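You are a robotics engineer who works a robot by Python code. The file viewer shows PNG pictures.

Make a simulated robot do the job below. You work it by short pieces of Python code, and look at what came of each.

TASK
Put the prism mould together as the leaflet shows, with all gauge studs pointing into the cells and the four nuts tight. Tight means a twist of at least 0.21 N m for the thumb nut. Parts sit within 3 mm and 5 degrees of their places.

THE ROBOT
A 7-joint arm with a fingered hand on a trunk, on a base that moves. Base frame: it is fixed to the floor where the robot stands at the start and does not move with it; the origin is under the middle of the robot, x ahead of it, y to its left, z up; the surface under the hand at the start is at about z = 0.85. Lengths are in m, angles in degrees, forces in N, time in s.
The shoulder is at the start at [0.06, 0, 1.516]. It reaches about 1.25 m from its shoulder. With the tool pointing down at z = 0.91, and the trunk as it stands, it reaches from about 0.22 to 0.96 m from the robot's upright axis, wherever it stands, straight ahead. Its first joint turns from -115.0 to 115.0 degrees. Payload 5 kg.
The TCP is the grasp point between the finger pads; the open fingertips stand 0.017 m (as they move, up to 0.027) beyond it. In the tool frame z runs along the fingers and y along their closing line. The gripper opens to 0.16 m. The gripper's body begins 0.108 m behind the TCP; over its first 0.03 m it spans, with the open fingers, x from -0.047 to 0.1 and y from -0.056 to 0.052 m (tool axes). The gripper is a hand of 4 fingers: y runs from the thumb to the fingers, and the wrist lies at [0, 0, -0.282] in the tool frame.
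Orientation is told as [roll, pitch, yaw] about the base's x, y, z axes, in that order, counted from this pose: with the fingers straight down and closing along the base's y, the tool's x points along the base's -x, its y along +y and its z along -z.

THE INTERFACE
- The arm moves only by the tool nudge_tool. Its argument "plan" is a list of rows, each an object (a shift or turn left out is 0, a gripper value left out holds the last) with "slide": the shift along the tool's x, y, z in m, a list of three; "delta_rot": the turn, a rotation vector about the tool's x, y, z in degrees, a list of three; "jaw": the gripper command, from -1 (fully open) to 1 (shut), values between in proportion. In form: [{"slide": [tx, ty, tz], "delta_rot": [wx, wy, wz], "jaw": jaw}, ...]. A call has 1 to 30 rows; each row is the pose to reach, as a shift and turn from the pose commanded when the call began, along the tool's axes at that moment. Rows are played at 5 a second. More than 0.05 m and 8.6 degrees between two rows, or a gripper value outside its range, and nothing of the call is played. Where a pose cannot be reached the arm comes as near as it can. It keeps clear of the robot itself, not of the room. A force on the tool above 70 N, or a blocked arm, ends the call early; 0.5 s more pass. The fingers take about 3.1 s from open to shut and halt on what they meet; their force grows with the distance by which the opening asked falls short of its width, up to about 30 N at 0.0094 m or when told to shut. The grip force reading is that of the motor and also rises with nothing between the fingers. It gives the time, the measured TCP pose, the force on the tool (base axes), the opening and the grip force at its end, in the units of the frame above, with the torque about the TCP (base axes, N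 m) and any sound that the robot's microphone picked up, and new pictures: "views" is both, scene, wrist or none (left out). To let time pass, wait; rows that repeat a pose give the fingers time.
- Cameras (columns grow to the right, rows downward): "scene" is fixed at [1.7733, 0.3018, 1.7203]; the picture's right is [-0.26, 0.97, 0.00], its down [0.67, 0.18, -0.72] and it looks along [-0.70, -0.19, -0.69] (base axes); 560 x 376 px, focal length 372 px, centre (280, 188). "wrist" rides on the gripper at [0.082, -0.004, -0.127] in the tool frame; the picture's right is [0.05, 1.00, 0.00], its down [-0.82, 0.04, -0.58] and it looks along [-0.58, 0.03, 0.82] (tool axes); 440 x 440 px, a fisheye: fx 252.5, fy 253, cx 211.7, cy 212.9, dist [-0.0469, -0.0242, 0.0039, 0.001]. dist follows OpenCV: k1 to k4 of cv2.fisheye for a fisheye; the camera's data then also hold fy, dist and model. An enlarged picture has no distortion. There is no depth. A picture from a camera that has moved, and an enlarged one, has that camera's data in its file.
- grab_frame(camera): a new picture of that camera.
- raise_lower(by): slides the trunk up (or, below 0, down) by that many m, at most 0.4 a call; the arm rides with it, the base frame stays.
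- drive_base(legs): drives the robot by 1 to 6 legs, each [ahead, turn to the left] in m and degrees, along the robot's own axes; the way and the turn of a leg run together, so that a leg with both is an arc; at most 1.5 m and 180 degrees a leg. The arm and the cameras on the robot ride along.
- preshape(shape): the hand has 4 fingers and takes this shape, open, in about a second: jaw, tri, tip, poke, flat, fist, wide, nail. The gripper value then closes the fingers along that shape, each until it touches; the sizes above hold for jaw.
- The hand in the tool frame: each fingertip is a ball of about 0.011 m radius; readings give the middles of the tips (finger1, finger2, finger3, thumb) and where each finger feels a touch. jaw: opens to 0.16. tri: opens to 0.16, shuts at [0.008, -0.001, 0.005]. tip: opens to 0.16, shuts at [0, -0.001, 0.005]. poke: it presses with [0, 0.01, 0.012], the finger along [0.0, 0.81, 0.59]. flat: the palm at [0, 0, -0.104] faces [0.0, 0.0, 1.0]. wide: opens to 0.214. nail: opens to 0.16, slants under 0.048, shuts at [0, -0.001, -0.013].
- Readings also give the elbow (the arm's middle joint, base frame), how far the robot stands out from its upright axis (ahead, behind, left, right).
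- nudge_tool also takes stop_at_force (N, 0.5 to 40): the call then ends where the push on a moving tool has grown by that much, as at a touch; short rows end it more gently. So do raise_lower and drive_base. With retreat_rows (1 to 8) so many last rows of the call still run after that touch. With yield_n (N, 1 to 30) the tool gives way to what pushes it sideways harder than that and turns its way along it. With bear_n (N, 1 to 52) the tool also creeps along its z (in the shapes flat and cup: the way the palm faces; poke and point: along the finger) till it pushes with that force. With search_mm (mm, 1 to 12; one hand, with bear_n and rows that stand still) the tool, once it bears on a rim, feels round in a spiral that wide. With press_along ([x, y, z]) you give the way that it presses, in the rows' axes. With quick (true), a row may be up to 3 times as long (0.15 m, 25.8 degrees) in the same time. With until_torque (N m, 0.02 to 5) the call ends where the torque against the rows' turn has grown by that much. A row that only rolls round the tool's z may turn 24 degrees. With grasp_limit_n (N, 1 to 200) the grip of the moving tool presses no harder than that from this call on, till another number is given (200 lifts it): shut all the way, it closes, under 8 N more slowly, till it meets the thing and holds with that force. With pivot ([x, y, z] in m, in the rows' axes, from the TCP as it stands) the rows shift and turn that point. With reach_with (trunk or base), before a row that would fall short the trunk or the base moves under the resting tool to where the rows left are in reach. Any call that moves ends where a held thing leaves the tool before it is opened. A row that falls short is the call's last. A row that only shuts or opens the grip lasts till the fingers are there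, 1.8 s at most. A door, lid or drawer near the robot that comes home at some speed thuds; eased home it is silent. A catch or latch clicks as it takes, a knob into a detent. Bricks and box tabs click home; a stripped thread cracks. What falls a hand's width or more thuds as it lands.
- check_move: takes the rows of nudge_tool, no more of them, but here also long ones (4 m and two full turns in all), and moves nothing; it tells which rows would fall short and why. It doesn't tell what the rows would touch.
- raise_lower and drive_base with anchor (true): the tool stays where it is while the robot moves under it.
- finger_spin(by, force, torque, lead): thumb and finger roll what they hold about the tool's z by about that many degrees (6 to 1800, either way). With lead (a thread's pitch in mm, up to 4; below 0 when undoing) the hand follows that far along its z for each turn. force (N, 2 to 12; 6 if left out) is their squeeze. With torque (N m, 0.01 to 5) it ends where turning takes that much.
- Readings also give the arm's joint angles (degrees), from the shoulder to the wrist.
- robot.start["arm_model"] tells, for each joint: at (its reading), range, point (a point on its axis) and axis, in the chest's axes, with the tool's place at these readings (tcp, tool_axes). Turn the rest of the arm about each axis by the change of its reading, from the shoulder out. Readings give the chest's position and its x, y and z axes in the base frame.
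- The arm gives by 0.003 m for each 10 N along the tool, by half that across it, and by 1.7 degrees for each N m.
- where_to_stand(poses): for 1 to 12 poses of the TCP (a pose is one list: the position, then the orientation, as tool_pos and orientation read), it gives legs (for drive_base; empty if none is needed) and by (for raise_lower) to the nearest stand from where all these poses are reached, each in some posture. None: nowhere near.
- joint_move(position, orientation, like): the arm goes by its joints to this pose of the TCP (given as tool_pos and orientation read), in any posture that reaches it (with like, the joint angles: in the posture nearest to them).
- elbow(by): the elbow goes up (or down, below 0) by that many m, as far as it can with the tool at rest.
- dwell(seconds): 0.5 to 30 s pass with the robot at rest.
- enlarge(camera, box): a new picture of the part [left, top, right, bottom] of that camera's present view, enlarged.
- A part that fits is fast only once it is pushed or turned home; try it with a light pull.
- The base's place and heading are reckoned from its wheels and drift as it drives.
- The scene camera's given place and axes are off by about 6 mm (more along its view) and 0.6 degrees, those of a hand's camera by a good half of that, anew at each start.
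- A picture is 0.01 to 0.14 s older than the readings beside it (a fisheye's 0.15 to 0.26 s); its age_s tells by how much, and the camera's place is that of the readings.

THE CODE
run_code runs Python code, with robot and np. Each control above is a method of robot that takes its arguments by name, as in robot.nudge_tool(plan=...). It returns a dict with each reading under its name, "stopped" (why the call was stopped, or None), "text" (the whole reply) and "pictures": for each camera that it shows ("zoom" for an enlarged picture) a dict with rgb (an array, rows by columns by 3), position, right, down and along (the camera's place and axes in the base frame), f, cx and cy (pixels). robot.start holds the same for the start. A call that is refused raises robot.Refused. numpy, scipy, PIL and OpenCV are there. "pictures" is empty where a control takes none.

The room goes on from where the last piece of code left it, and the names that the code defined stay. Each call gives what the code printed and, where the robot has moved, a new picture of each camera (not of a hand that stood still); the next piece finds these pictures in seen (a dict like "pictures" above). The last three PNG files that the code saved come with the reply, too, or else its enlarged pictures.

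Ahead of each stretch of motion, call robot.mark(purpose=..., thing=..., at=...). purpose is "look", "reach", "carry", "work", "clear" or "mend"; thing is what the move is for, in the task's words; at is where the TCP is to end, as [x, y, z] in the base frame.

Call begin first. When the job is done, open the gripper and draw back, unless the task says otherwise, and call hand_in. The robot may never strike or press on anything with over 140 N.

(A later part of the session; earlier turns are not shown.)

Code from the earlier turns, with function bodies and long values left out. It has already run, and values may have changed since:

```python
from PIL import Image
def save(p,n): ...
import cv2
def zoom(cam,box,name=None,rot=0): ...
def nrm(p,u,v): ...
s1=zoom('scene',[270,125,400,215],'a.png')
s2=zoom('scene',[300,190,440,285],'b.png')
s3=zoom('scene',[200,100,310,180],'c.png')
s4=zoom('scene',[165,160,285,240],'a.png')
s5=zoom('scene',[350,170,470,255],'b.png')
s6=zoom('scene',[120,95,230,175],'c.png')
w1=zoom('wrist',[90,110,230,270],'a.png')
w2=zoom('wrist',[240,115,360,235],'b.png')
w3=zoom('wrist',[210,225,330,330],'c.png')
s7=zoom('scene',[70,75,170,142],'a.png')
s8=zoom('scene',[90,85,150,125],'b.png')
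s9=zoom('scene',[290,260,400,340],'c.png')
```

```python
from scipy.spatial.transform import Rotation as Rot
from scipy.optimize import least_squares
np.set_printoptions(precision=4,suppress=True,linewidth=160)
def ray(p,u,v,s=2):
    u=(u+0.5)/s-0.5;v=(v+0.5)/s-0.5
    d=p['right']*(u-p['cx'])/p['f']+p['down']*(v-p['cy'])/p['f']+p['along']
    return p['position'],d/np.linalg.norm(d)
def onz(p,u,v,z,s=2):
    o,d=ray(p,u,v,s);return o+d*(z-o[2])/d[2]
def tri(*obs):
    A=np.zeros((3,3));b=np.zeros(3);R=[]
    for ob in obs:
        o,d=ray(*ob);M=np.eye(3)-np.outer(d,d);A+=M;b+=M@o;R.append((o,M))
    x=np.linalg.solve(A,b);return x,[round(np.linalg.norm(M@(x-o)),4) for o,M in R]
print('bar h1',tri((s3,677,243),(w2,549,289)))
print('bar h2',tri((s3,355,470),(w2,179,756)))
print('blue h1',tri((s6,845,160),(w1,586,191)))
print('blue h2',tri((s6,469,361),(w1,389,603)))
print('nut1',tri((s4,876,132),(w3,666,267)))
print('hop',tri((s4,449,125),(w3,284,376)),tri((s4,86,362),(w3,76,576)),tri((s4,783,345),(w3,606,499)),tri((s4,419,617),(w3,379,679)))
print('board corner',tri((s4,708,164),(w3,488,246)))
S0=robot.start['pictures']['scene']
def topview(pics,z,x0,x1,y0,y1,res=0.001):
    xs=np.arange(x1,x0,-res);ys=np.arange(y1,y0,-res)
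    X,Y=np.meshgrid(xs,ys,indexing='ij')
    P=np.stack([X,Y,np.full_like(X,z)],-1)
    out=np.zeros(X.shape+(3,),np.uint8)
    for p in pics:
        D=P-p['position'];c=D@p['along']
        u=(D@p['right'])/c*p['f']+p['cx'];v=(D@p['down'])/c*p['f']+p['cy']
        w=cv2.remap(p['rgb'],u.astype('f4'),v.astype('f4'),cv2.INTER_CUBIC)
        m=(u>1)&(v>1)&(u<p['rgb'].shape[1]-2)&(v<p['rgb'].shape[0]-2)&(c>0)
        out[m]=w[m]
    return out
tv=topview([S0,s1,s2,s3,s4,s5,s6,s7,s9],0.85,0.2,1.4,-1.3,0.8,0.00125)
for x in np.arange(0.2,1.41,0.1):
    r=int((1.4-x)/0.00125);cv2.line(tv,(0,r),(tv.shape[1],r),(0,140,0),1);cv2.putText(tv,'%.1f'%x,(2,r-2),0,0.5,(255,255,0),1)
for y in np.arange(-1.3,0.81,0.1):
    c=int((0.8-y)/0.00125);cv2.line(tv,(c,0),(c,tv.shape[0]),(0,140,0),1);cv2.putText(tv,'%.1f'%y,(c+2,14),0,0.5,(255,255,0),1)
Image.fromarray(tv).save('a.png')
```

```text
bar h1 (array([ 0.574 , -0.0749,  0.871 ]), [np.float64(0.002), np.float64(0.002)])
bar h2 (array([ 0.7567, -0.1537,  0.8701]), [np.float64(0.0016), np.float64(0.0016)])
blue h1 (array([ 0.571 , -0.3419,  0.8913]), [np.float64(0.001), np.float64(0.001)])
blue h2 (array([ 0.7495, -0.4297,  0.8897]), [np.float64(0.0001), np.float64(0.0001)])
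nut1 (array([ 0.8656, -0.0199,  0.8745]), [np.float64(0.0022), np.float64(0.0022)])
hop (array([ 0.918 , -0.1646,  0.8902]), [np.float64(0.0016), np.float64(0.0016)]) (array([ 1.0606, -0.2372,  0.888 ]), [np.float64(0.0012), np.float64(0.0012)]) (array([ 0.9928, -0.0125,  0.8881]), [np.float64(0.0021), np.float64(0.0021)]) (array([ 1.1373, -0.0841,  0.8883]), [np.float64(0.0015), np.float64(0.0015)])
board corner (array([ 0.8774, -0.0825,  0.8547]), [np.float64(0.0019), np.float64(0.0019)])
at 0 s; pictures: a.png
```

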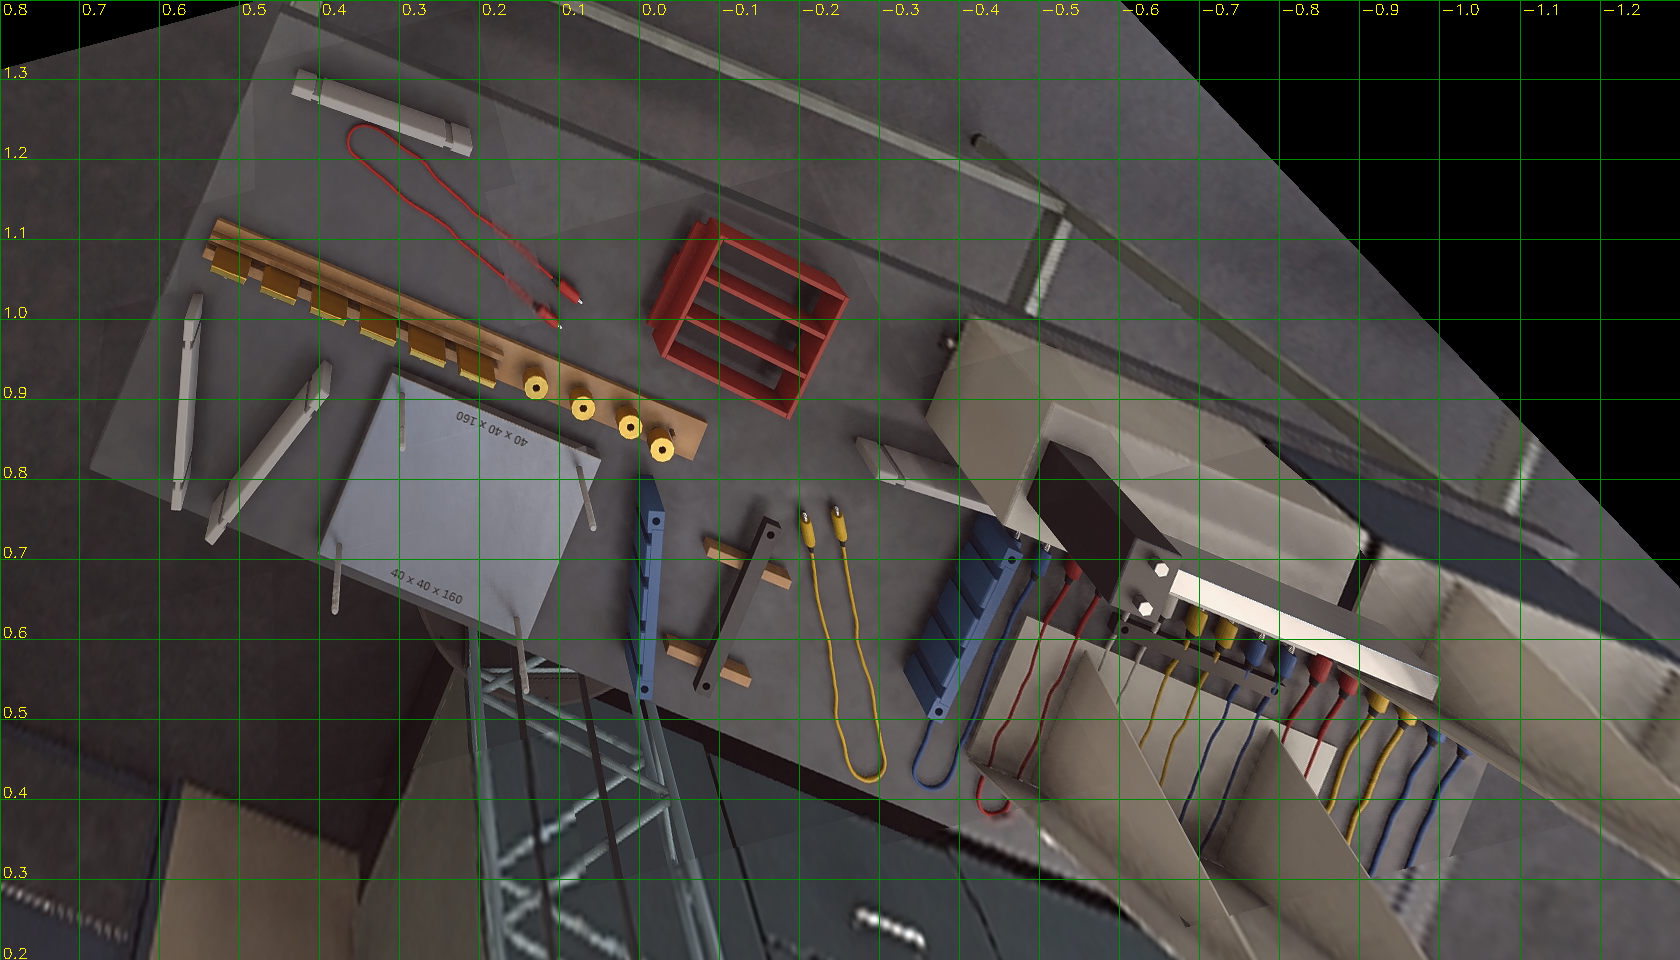

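```python
import time
for nm,(u,v) in dict(p1=(439,184),p2=(913,393),p3=(671,667),p4=(175,417)).items(): print(nm,onz(s1,u,v,0.86))
for nm,(u,v) in dict(c1=(424,147),c2=(978,390),c3=(693,721),c4=(106,421)).items(): print(nm,onz(s1,u,v,0.86))
a=zoom('scene',[0,10,130,130],'a.png')
b=zoom('scene',[80,20,240,130],'b.png')
c=zoom('wrist',[60,200,220,360],'c.png')
sA,sB,wC=a,b,c
```

```text
p1 [0.6403 0.1567 0.86  ]
p2 [0.7312 0.3762 0.86  ]
p3 [0.9178 0.2986 0.86  ]
p4 [0.8267 0.0795 0.86  ]
c1 [0.6145 0.1449 0.86  ]
c2 [0.7221 0.4025 0.86  ]
c3 [0.9439 0.3104 0.86  ]
c4 [0.8366 0.0523 0.86  ]
at 0 s; pictures: a.png, b.png, c.png
```

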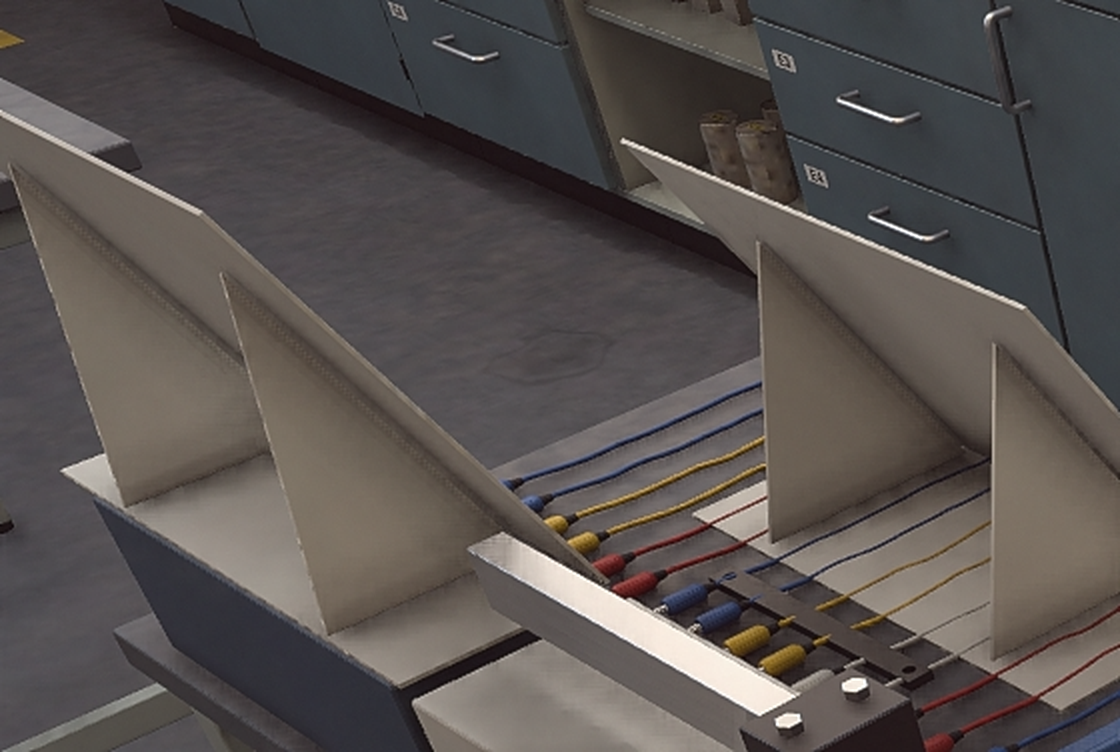

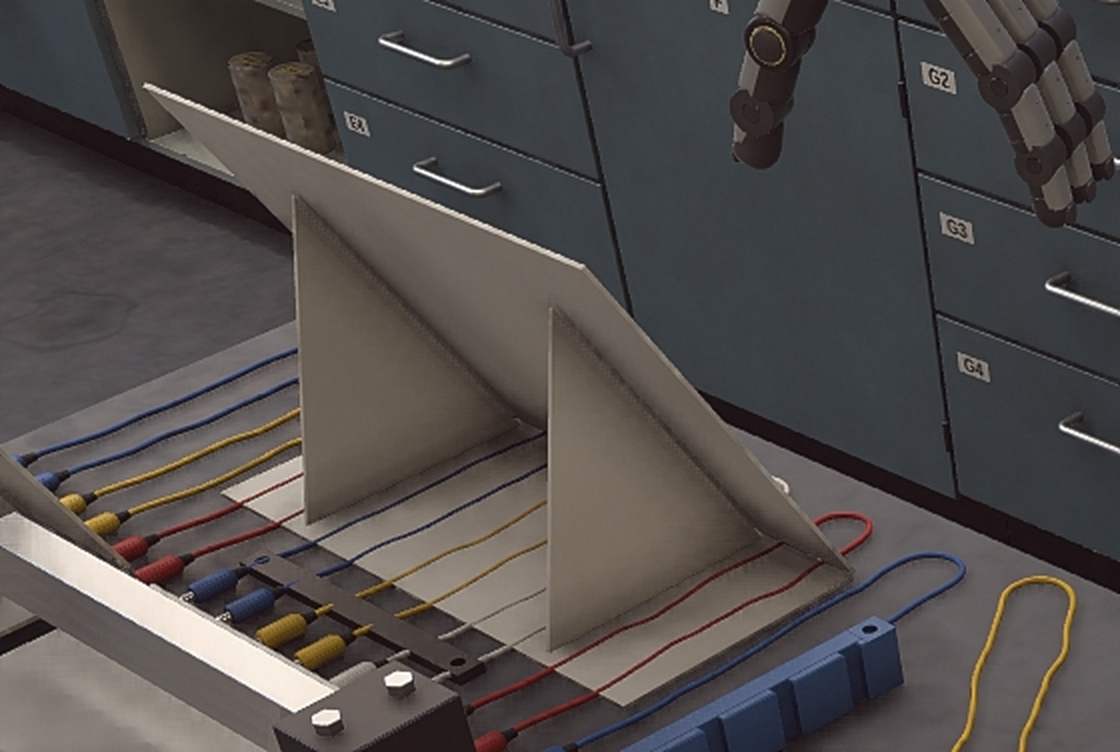

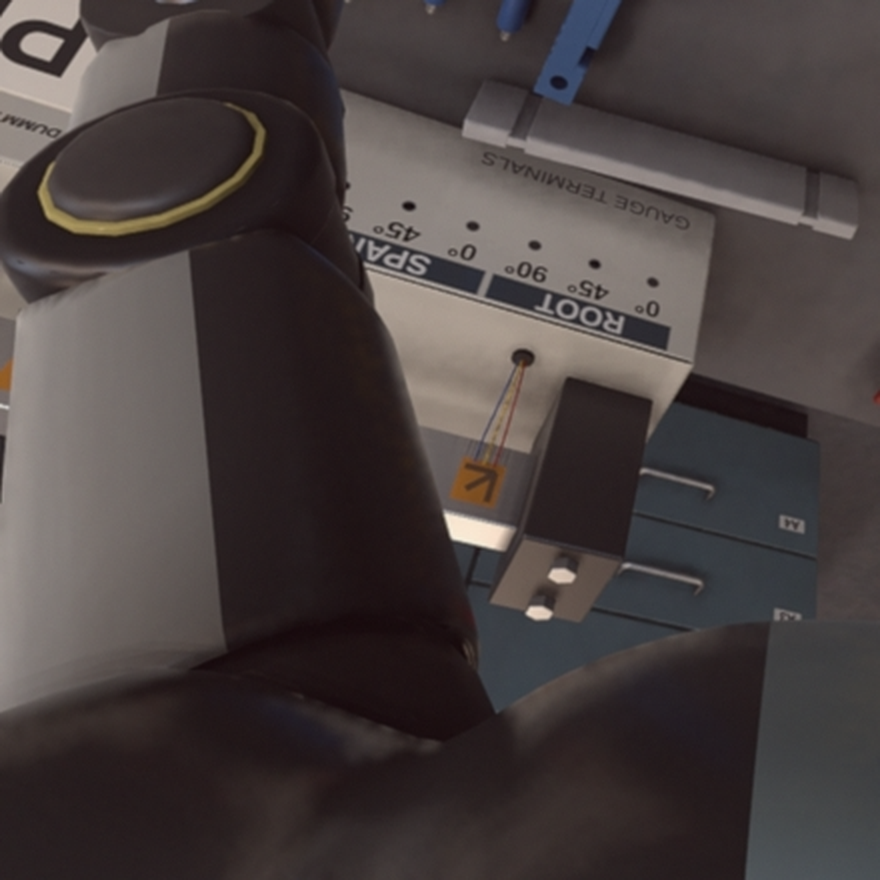

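```python
wD=zoom('wrist',[180,0,380,120],'a.png')
sC=zoom('scene',[0,90,420,376],'b.png')
sD=zoom('scene',[170,0,370,150],'c.png')
```

```text
at 0 s; pictures: a.png, b.png, c.png
```

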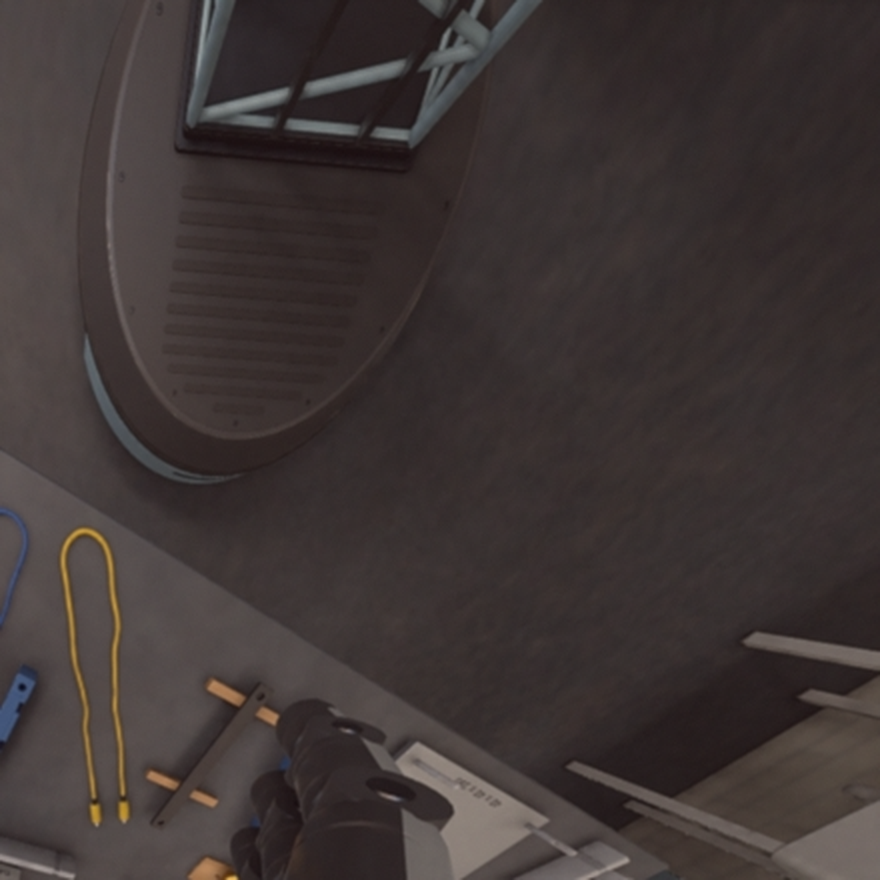

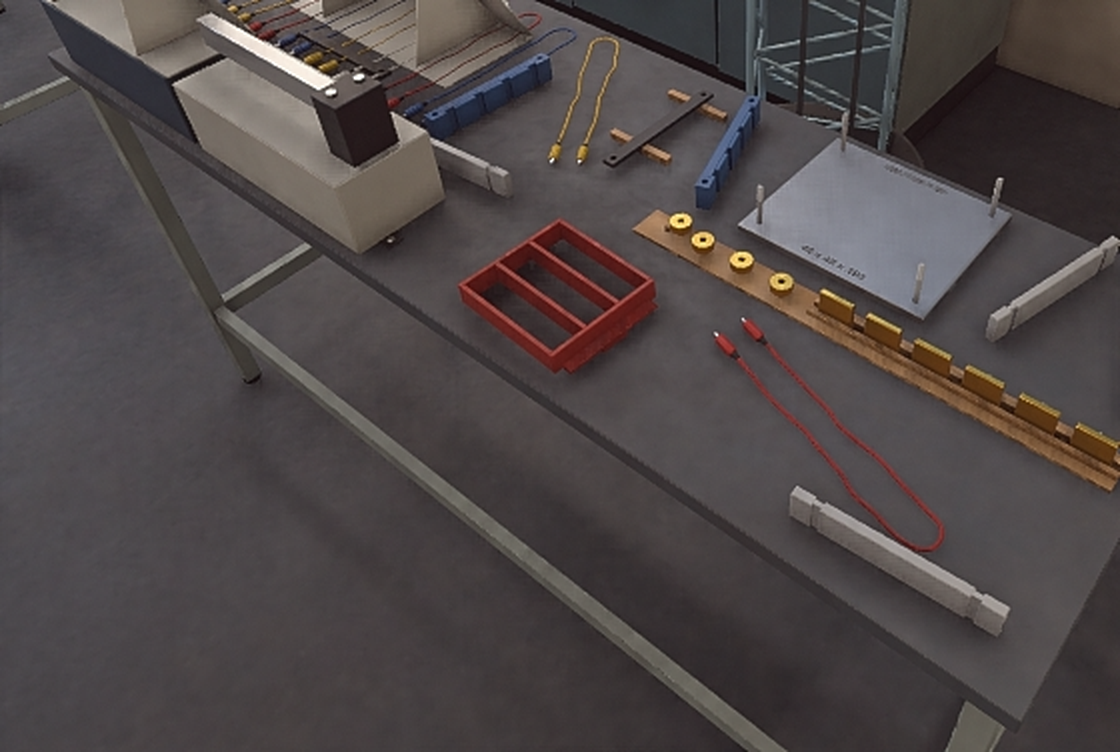

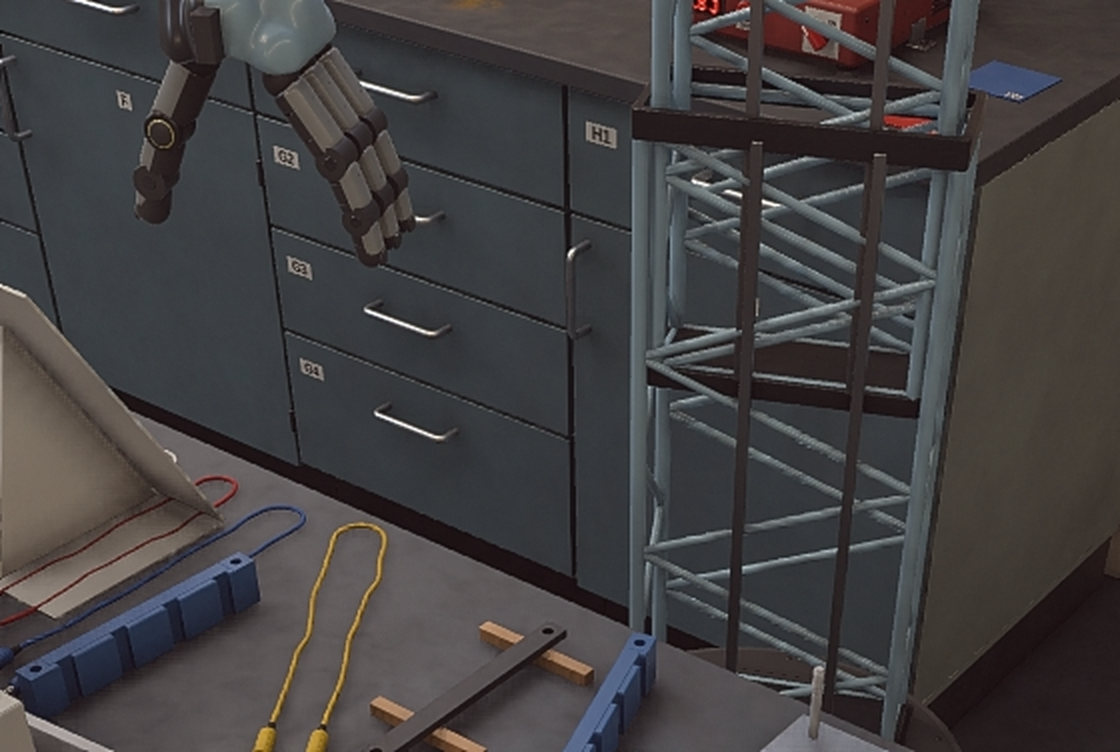

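```python
th=np.radians(-22.5);n_=np.array([np.cos(th),np.sin(th),0]);t_=np.array([-np.sin(th),np.cos(th),0])
def ab(p): p=np.asarray(p);return np.array([p@n_,p@t_,p[2]])
def xy(a,b,z): return n_*a+t_*b+np.array([0,0,z])
for z in (0.05,0.15,0.25,0.3): print('robot front',z,onz(wD,200,484,z),onz(wD,235,435,z),onz(wD,180,150,z),onz(wD,408,170,z))
print('table edge',[ab(onz(*q,0.85)) for q in [(s3,290,0),(s3,1119,360),(s5,1118,335),(s5,895,750),(sC,1020,720),(sC,50,55),(sA,758,358),(w2,600,0)]])
print('leaflet foot',[ab(onz(sB,*q,0.852)) for q in [(221,492),(622,705),(852,572),(307,523),(551,650)]])
def vert(p,u,v,foot):
    o,d=ray(p,u,v);t=((foot[:2]-o[:2])@d[:2])/(d[:2]@d[:2]);return o+d*t
print('gusset tops',ab(vert(sB,294,195,onz(sB,307,523,0.852))),ab(vert(sB,551,307,onz(sB,551,650,0.852))))
def onb(p,u,v,b):
    o,d=ray(p,u,v);return o+d*(b-o@t_)/(d@t_)
def ona(p,u,v,a):
    o,d=ray(p,u,v);return o+d*(a-o@n_)/(d@n_)
f1=ab(onz(sB,622,705,0.852));f0=ab(onz(sB,221,492,0.852))
print('leaflet top',ab(onb(sB,583,267,f1[1])),ab(onb(sB,146,85,f0[1])))
print('bar2 holes',ab(onz(s8,1027,597,0.856)),ab(onz(s8,494,317,0.856)))
print('bar2 corners',[ab(onz(s8,*q,0.856)) for q in [(1100,596),(1028,635),(432,323),(508,286)]])
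print('plug tails/heads',[ab(onz(s8,*q,0.857)) for q in [(452,343),(555,400),(641,465),(746,522),(833,594),(415,362),(520,418),(605,486),(710,543),(795,612),(275,422),(375,478)]])
print('box bottom',ab(tri((s6,506,665),(wC,715,213))[0]),'box top',ab(tri((s6,447,428),(wC,695,362))[0]))
print('bolts',ab(tri((s6,198,230),(wC,563,573))[0]),ab(tri((s6,99,282),(wC,540,608))[0]))
print('block',[ab(tri(*q)[0]) for q in [((s6,280,250),(wC,622,558)),((s6,112,345),(wC,583,620)),((s6,26,296),(wC,492,602)),((s6,341,458),(wC,651,401))]])
print('div D',[ab(tri(*q)[0]) for q in [((s6,737,568),(w1,754,777)),((s6,718,583),(w1,747,793))]],[ab(onz(w1,*q,0.89)) for q in [(273,652),(271,668),(747,793),(754,777)]])
```

```text
robot front 0.05 [0.3075 0.0206 0.05  ] [0.2161 0.0813 0.05  ] [-0.1429 -0.1296  0.05  ] [-0.1445  0.2921  0.05  ]
robot front 0.15 [ 0.3185 -0.0051  0.15  ] [0.2345 0.0507 0.15  ] [-0.0957 -0.1432  0.15  ] [-0.0971  0.2446  0.15  ]
robot front 0.25 [ 0.3296 -0.0309  0.25  ] [0.2529 0.0201 0.25  ] [-0.0484 -0.1568  0.25  ] [-0.0497  0.197   0.25  ]
robot front 0.3 [ 0.3351 -0.0437  0.3   ] [0.2621 0.0048 0.3   ] [-0.0247 -0.1637  0.3   ] [-0.026   0.1732  0.3   ]
table edge [array([ 0.486 , -0.1466,  0.85  ]), array([0.487 , 0.3333, 0.85  ]), array([0.4915, 0.9487, 0.85  ]), array([0.7239, 0.9489, 0.85  ]), array([1.1068, 0.9463, 0.85  ]), array([ 1.1024, -0.7993,  0.85  ]), array([ 0.5782, -0.8064,  0.85  ]), array([0.4914, 0.1172, 0.85  ])]
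leaflet foot [array([ 0.7646, -0.6228,  0.852 ]), array([ 0.7688, -0.2041,  0.852 ]), array([ 0.5754, -0.2057,  0.852 ]), array([ 0.754, -0.541,  0.852]), array([ 0.7554, -0.2872,  0.852 ])]
gusset tops [ 0.7081 -0.5156  1.0666] [ 0.7154 -0.2607  1.0698]
leaflet top [ 0.7272 -0.2041  1.1134] [ 0.7236 -0.6228  1.1135]
bar2 holes [ 0.8031 -0.3159  0.856 ] [ 0.8038 -0.5168  0.856 ]
bar2 corners [array([ 0.7928, -0.3031,  0.856 ]), array([ 0.8128, -0.303 ,  0.856 ]), array([ 0.8145, -0.5262,  0.856 ]), array([ 0.7931, -0.5265,  0.856 ])]
plug tails/heads [array([ 0.8178, -0.5128,  0.857 ]), array([ 0.8183, -0.4714,  0.857 ]), array([ 0.8233, -0.4311,  0.857 ]), array([ 0.8235, -0.3912,  0.857 ]), array([ 0.8299, -0.3503,  0.857 ]), array([ 0.8283, -0.5123,  0.857 ]), array([ 0.8281, -0.4711,  0.857 ]), array([ 0.8339, -0.43  ,  0.857 ]), array([ 0.8339, -0.3903,  0.857 ]), array([ 0.8397, -0.3509,  0.857 ]), array([ 0.8641, -0.515 ,  0.857 ]), array([ 0.8643, -0.4752,  0.857 ])]
box bottom [0.948  0.0068 0.8487] box top [0.947  0.008  0.9616]
bolts [ 0.9978 -0.0273  1.0581] [ 1.0371 -0.028   1.0575]
block [array([ 0.9837, -0.0039,  1.0523]), array([ 1.0525, -0.0027,  1.0515]), array([ 1.053 , -0.0493,  1.0519]), array([ 0.9846, -0.0034,  0.9651])]
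div D [array([0.8829, 0.0746, 0.8883]), array([0.8937, 0.0761, 0.8886])] [array([ 0.9041, -0.1484,  0.89  ]), array([ 0.9135, -0.1472,  0.89  ]), array([0.8934, 0.0748, 0.89  ]), array([0.8825, 0.0732, 0.89  ])]
at 0 s; pictures: none, as the robot has not moved
```

```python
R0=np.diag([-1.,1,-1])
def Rypr(yaw,roll=0,pitch=0): return Rot.from_euler('xyz',[roll,pitch,yaw],degrees=True).as_matrix()@R0
def Rphi(phi): return Rypr(phi-22.5)
class St: pass
st=St();st.r=robot.start;st.jaw=-1.0
def upd(r):
    st.r=r;st.p=np.array(r['tool_pos']);o=r['orientation'];st.R=Rypr(o[2],o[0],o[1])
upd(robot.start);st.cp=st.p.copy();st.cR=Rypr(0)
def jw(w): return float(np.clip(1-2*w/0.16,-1,1))
def brief(r):
    o=r['orientation']
    print('t=%.1f'%r['clock'],'ab',ab(r['tool_pos']),'rp',o[:2],'phi %.1f'%(o[2]+22.5),'F',r['wrist_force'],'M',r['moment'],'open',r['opening'],'gf',r['gripper_force'],'q',r['joint angles'],'STOP' if r['stopped'] else '',r['stopped'] or '')
    known=('clock','tool_pos','orientation','wrist_force','moment','opening','gripper_force','shape','fingertips','joint angles','elbow','trunk travel','robot x','stands out','chest')
    for l in r['text'].split('\n'):
        if l and not l.startswith(known): print('   ',l)
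def rows_for(poses):
    rows=[]
    for p,R,j in poses:
        d=dict(slide=[float(x) for x in st.cR.T@(p-st.cp)],delta_rot=[float(x) for x in Rot.from_matrix(st.cR.T@R).as_rotvec(degrees=True)])
        if j is not None: d['jaw']=float(j)
        rows.append(d)
    return rows
def play(poses,quiet=False,**kw):
    r=robot.nudge_tool(plan=rows_for(poses),**kw);upd(r)
    for p,R,j in poses:
        if j is not None: st.jaw=j
    if r['stopped'] or 'bear_n' in kw or 'yield_n' in kw: st.cp=st.p.copy();st.cR=st.R.copy()
    else: st.cp=poses[-1][0].copy();st.cR=poses[-1][1].copy()
    if not quiet: brief(r)
    return r
def line(p1,R1,j1=None,v=0.04,w=8.0,n=None,ease=True):
    p0,Ra=st.cp,st.cR;rv=Rot.from_matrix(Ra.T@R1).as_rotvec()
    k=1.35 if ease else 1
    N=n or max(1,int(np.ceil(k*max(np.linalg.norm(p1-p0)/v,np.degrees(np.linalg.norm(rv))/w))))
    out=[]
    for i in range(1,N+1):
        s=i/N
        if ease: s=0.4*s+0.6*(3*s*s-2*s**3)
        out.append((p0+(p1-p0)*s,Ra@Rot.from_rotvec(rv*s).as_matrix(),None if j1 is None else st.jaw+(j1-st.jaw)*min(1,i/N*1.2)))
    return out
h1=onz(s3,850,265,0.89);h2=onz(s3,681,553,0.89);cB1=(h1+h2)/2;yB1=np.degrees(np.arctan2(*(h2-h1)[1::-1]))
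print(cB1,yB1,ab(cB1))
stand=xy(0.27,0.22,0);hd=np.degrees(np.arctan2(stand[1],stand[0]));dist=np.linalg.norm(stand);print(stand,hd,dist)
rel=Rot.from_euler('z',-hd,degrees=True).apply(cB1-stand);rel[2]=1.07;print(rel)
P=line(rel,Rypr(yB1-hd),jw(0.06))
print(robot.check_move(plan=rows_for(P))['text'])
```

```text
[0.6959 0.0017 0.89  ] -4.094764645161275 [0.6423 0.2679 0.89  ]
[0.3336 0.0999 0.    ] 16.673657970444225 0.34828149534535996
[ 0.3188 -0.198   1.07  ]
every row is in reach
fingertips at the last pose, as now bent (base frame): [[0.323, -0.103, 1.063], [0.351, -0.114, 1.063], [0.379, -0.124, 1.063], [0.287, -0.284, 1.066]]
at 0 s; pictures: scene, wrist
```

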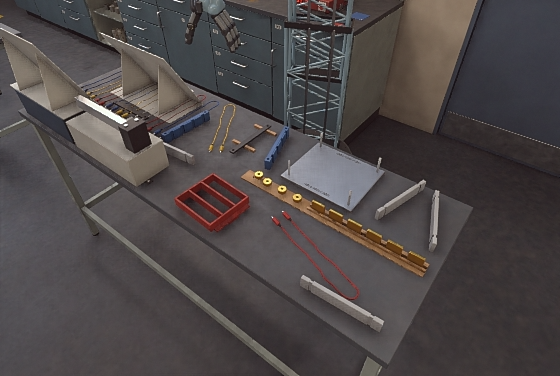

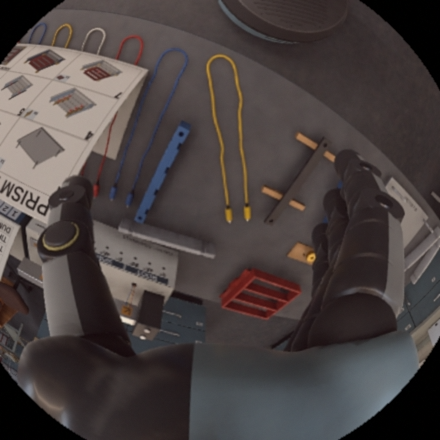

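```python
def sproj(P,p=S0):
    D=np.asarray(P)-p['position'];c=D@p['along']
    return np.stack([(D@p['right'])/c*p['f']+p['cx'],(D@p['down'])/c*p['f']+p['cy']],-1)
def szoom(P,w=93,name=None):
    u,v=sproj(P);h=w*376/560
    return zoom('scene',[round(u-w/2),round(v-h/2),round(u-w/2)+w,round(v-h/2)+round(h)],name)
init={}
for k,(a,b,z,w) in dict(base=(0.623,0.497,0.88,125),B1=(0.642,0.268,0.87,93),B2=(0.757,-0.108,0.87,93),dA=(0.613,0.747,0.87,93),dB=(0.64,0.866,0.87,110),dC=(1.055,0.776,0.87,110),dD=(0.9,-0.04,0.87,93),g1=(0.8,0.6,0.87,93),g2=(0.8,0.8,0.87,93),nuts=(0.81,0.39,0.87,93),hop=(0.996,0.272,0.87,100),bar1=(0.659,0.146,0.87,93),bar2=(0.803,-0.416,0.856,93)).items():
    init[k]=szoom(xy(a,b,z),w)
robot.mark(purpose='reach',thing='first blue end plate',at=[float(cB1[0]),float(cB1[1]),0.882])
r=play(P)
```

```text
t=2.3 ab [ 0.371  -0.0606  1.0702] rp [-0.1, -0.3] phi 1.8 F [0.2, -0.5, 0.3] M [0.02, -0.02, 0.0] open 0.0626 gf 5.1 q [36.8, 49.4, -0.5, 146.2, -1.3, -15.9, -105.2]  
    joints allow a turn about the tool's z of: [360.0, -160.0]
at 2 s; pictures: scene, wrist, 092_zoom.png, 093_zoom.png, 094_zoom.png
```

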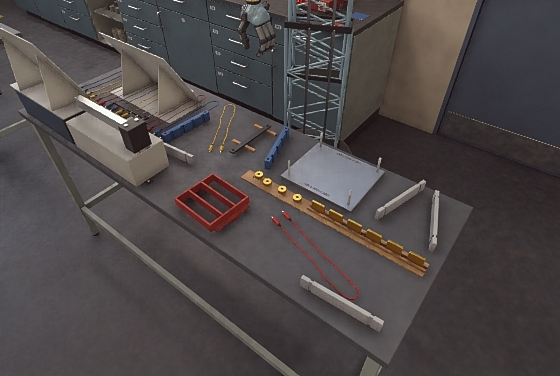

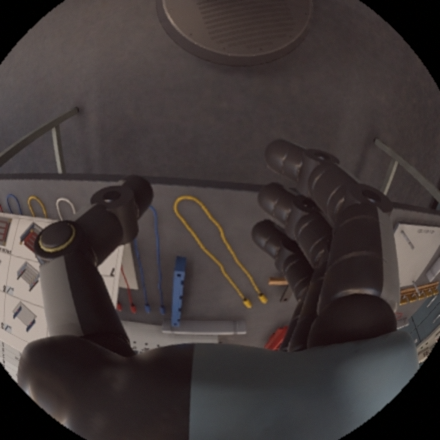

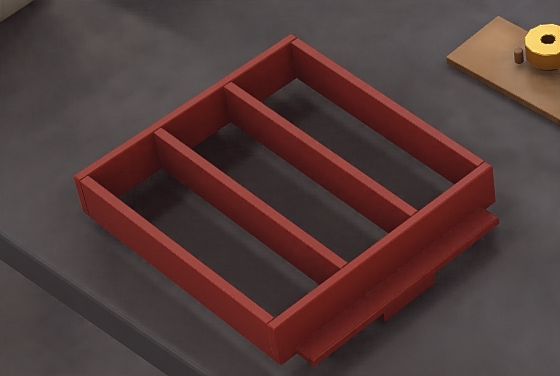

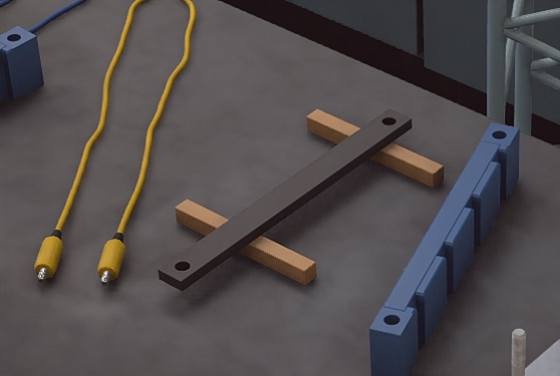

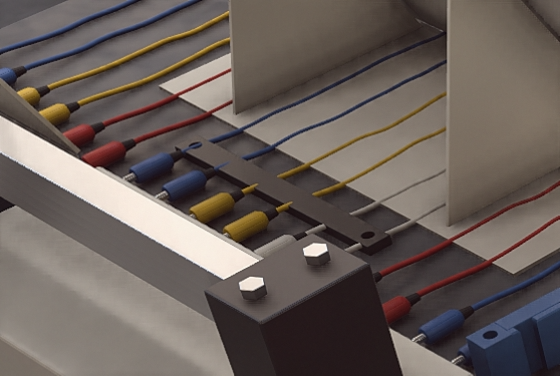

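```python
l1=zoom('wrist',[0,205,70,345],'a.png',180)
l2=zoom('wrist',[0,250,50,330],'b.png',180)
l3=zoom('wrist',[140,170,300,350],'c.png')
print(st.r['text'])
```

```text
clock: 2.3
tool_pos: [0.3196, -0.198, 1.0702]
orientation: [-0.1, -0.3, -20.7]
wrist_force: [0.2, -0.5, 0.3]
moment: [0.02, -0.02, 0.0]
opening: 0.0626
gripper_force: 5.1
shape: jaw
fingertips: [[0.0299, 0.0397, 0.0069], [0.0002, 0.0388, 0.0064], [-0.0297, 0.0394, 0.0066], [-0.0012, -0.0459, 0.0041]]
joint angles: [36.8, 49.4, -0.5, 146.2, -1.3, -15.9, -105.2]
elbow: [0.3873, -0.2444, 1.8062]
joints allow a turn about the tool's z of: [360.0, -160.0]
trunk travel left (down, up): [-0.871, 0.119]
robot x, y, heading: [0.0009, 0.0021, -0.0]
stands out: [0.478, 0.31, 0.35, 0.35]
chest position: [0.0003, 0.0002, 1.515]
chest axes: [[1.0, 0.0001, -0.0002], [-0.0001, 1.0, 0.0], [0.0002, 0.0, 1.0]]
at 2 s; pictures: a.png, b.png, c.png
```

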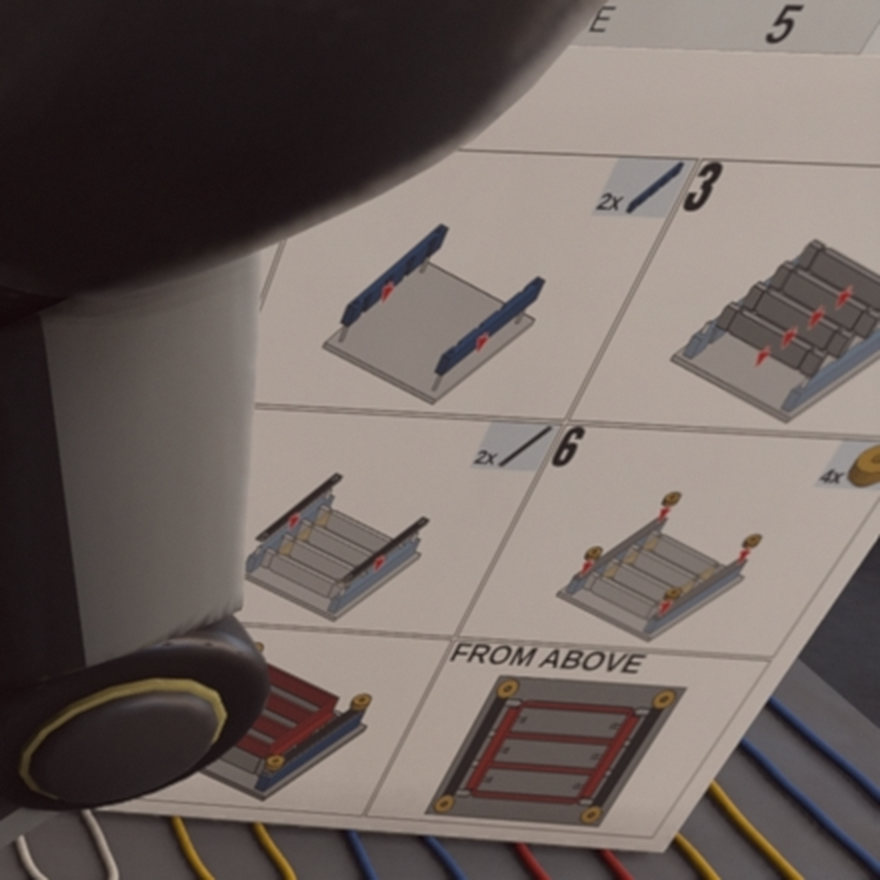

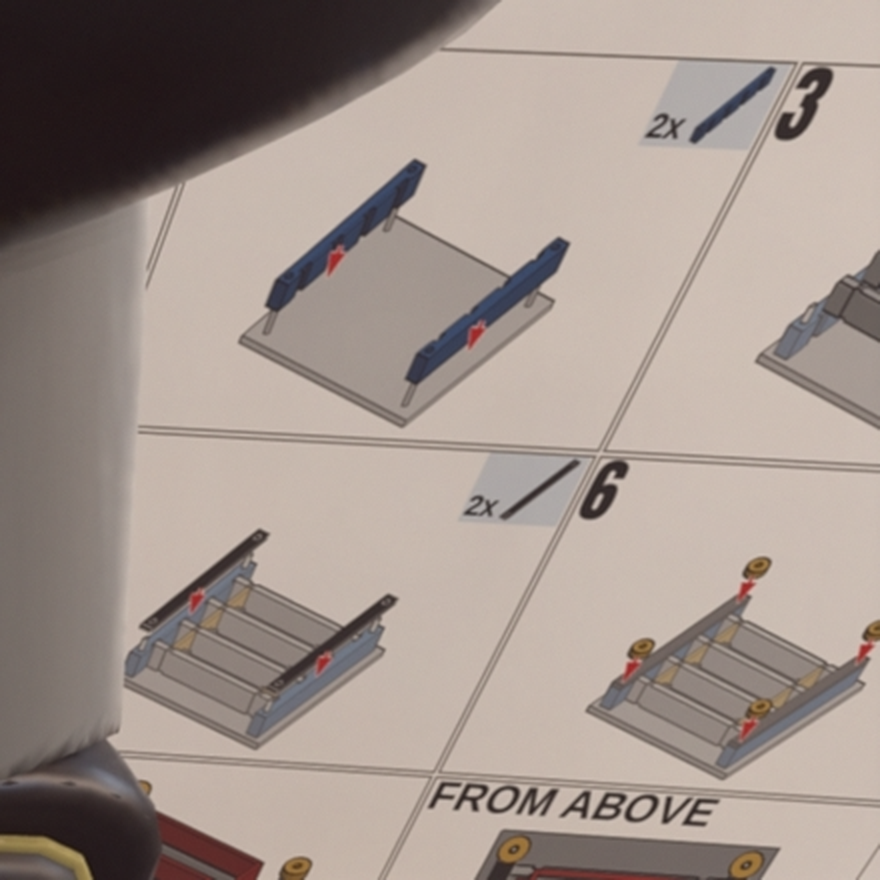

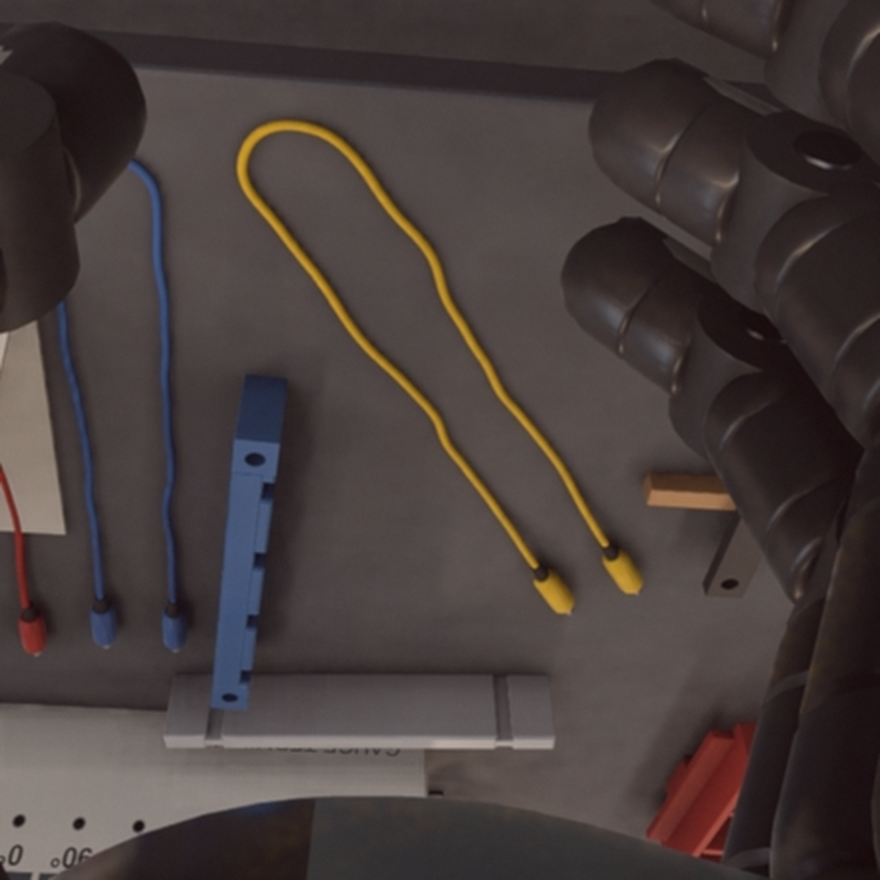

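```python
pre=dict(w_start=robot.start['pictures']['wrist'],w2=seen['wrist'])
robot.mark(purpose='reach',thing='first blue end plate',at=[float(cB1[0]),float(cB1[1]),1.07])
r=robot.drive_base(legs=[[0,16.7],[0.345,0]]);upd(r);brief(r);print(r['robot x, y, heading'],r['stands out'])
st.cp=st.p.copy();st.cR=st.R.copy()
```

```text
t=5.4 ab [0.6386 0.2644 1.0693] rp [-0.2, 0.0] phi 18.6 F [0.4, 0.8, 0.2] M [-0.02, 0.04, 0.01] open 0.0606 gf 0.1 q [36.6, 49.4, -0.6, 146.1, -1.3, -15.6, -105.2]  
[0.329, 0.0968, 16.8] [0.48, 0.31, 0.35, 0.35]
at 5 s; pictures: scene, wrist
```

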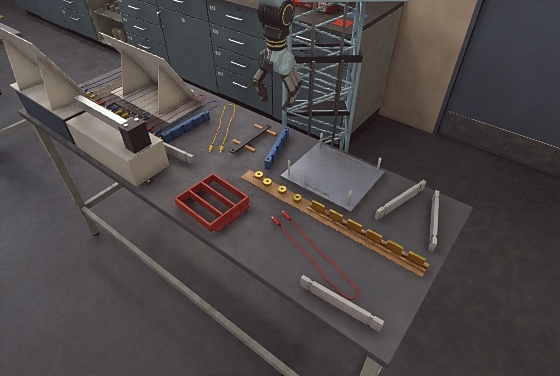

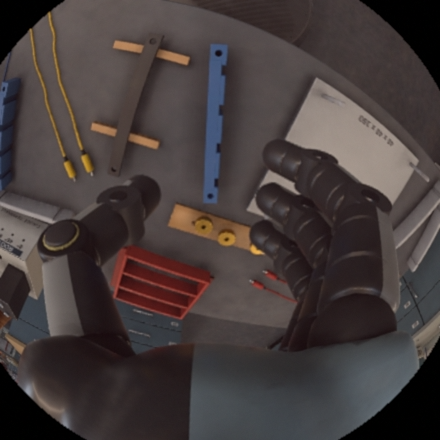

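```python
def wproj(P,p=None):
    p=p or seen['wrist']
    D=np.atleast_2d(P)-p['position'];x=D@p['right'];y=D@p['down'];z=D@p['along']
    rr=np.hypot(x,y);t=np.arctan2(rr,z);k=p['dist'];td=t*(1+k[0]*t**2+k[1]*t**4+k[2]*t**6+k[3]*t**8)
    return np.stack([p['f']*td*x/rr+p['cx'],p['fy']*td*y/rr+p['cy']],-1).squeeze()
v1=zoom('wrist',[178,35,258,115],'a.png')
v2=zoom('wrist',[172,130,252,210],'b.png')
v3=zoom('wrist',[290,65,430,205],'c.png')
print([ {a:b for a,b in v.items() if a!='rgb'} for v in (v1,v2,v3)])
```

```text
[{'position': array([0.6079, 0.0029, 1.1967]), 'right': array([ 0.0179,  0.9999, -0.0019]), 'down': array([ 0.8157, -0.0135,  0.5784]), 'along': array([ 0.5783, -0.0118, -0.8158]), 'f': 890.9, 'cx': 190.3, 'cy': 805.9, 'age_s': 0.175}, {'position': array([0.6079, 0.0029, 1.1967]), 'right': array([ 0.0179,  0.9999, -0.0019]), 'down': array([ 0.8157, -0.0135,  0.5784]), 'along': array([ 0.5783, -0.0118, -0.8158]), 'f': 1316.8, 'cx': 218.0, 'cy': 454.8, 'age_s': 0.175}, {'position': array([0.6079, 0.0029, 1.1967]), 'right': array([ 0.0179,  0.9999, -0.0019]), 'down': array([ 0.8157, -0.0135,  0.5784]), 'along': array([ 0.5783, -0.0118, -0.8158]), 'f': 208.3, 'cx': -7.0, 'cy': 446.6, 'age_s': 0.175}]
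at 5 s; pictures: a.png, b.png, c.png
```

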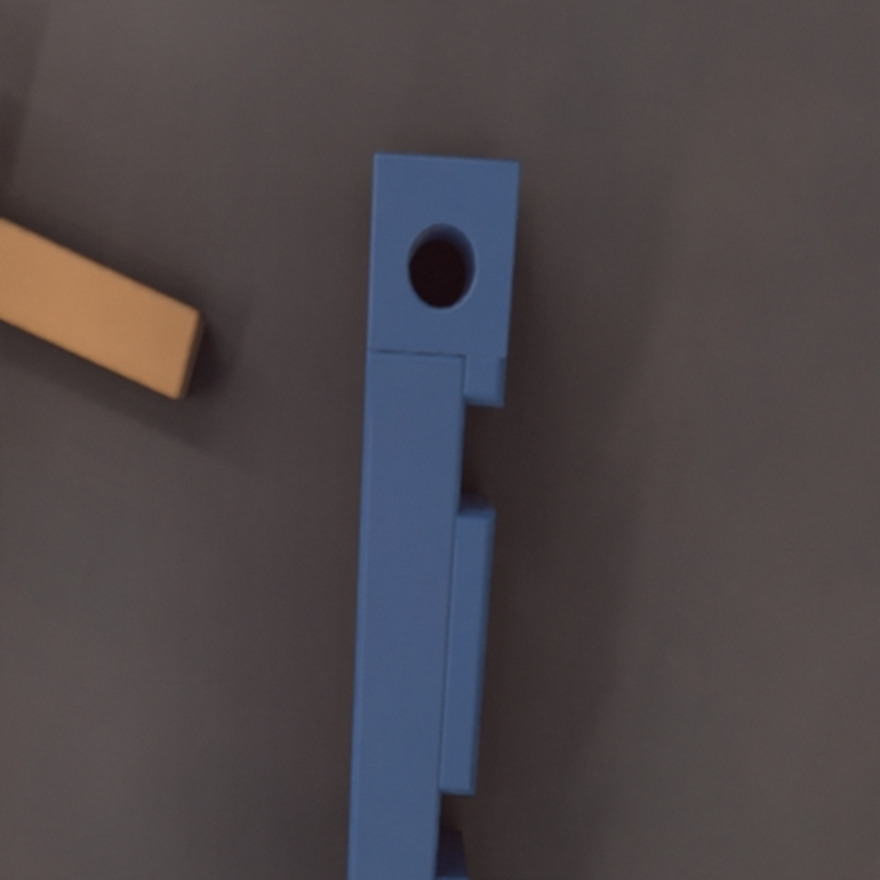

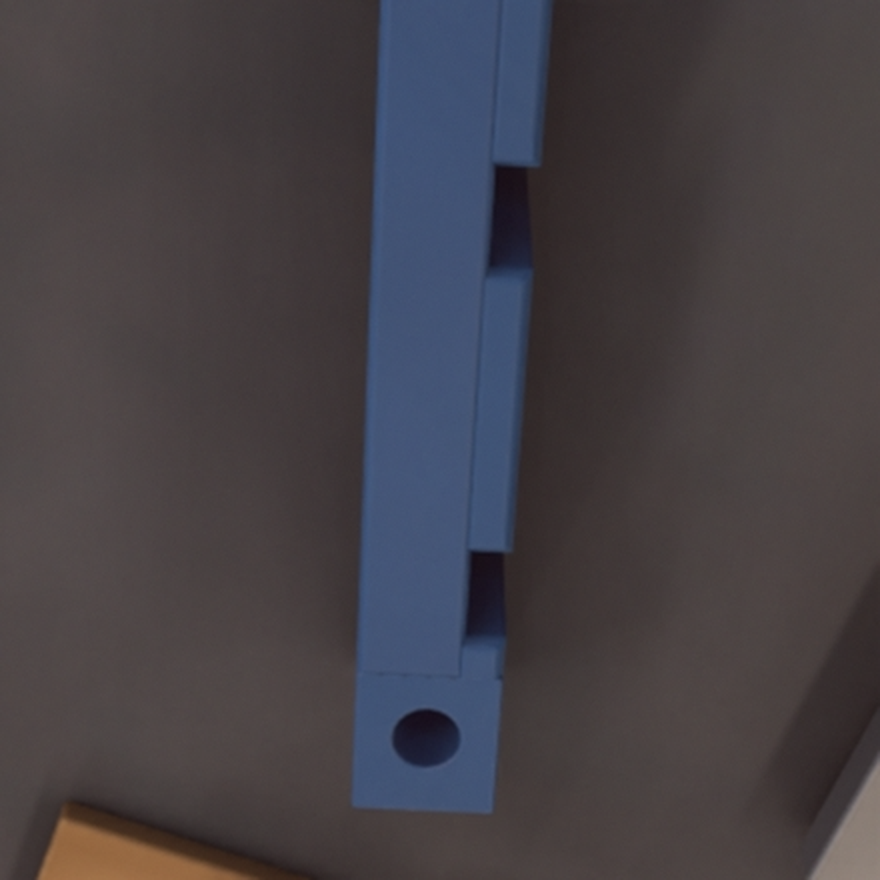

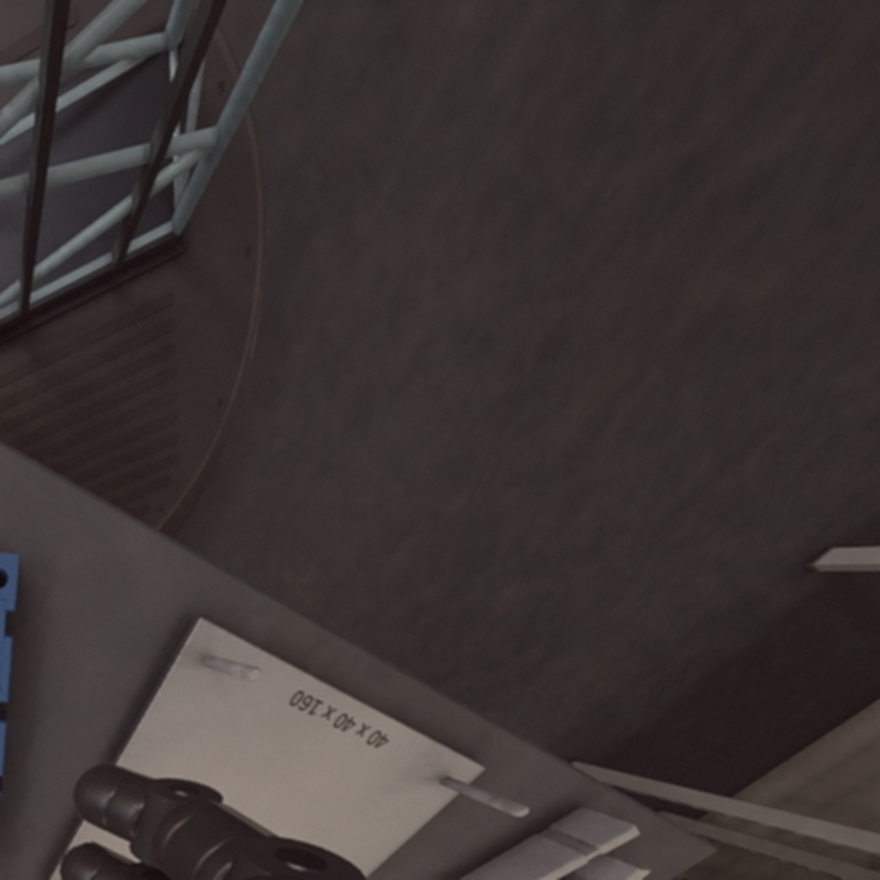

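```python
v4=zoom('wrist',[60,25,215,185],'a.png')
v5=zoom('wrist',[105,195,275,325],'b.png')
hs=zoom('scene',[220,10,340,110],'c.png')
```

```text
at 5 s; pictures: a.png, b.png, c.png
```

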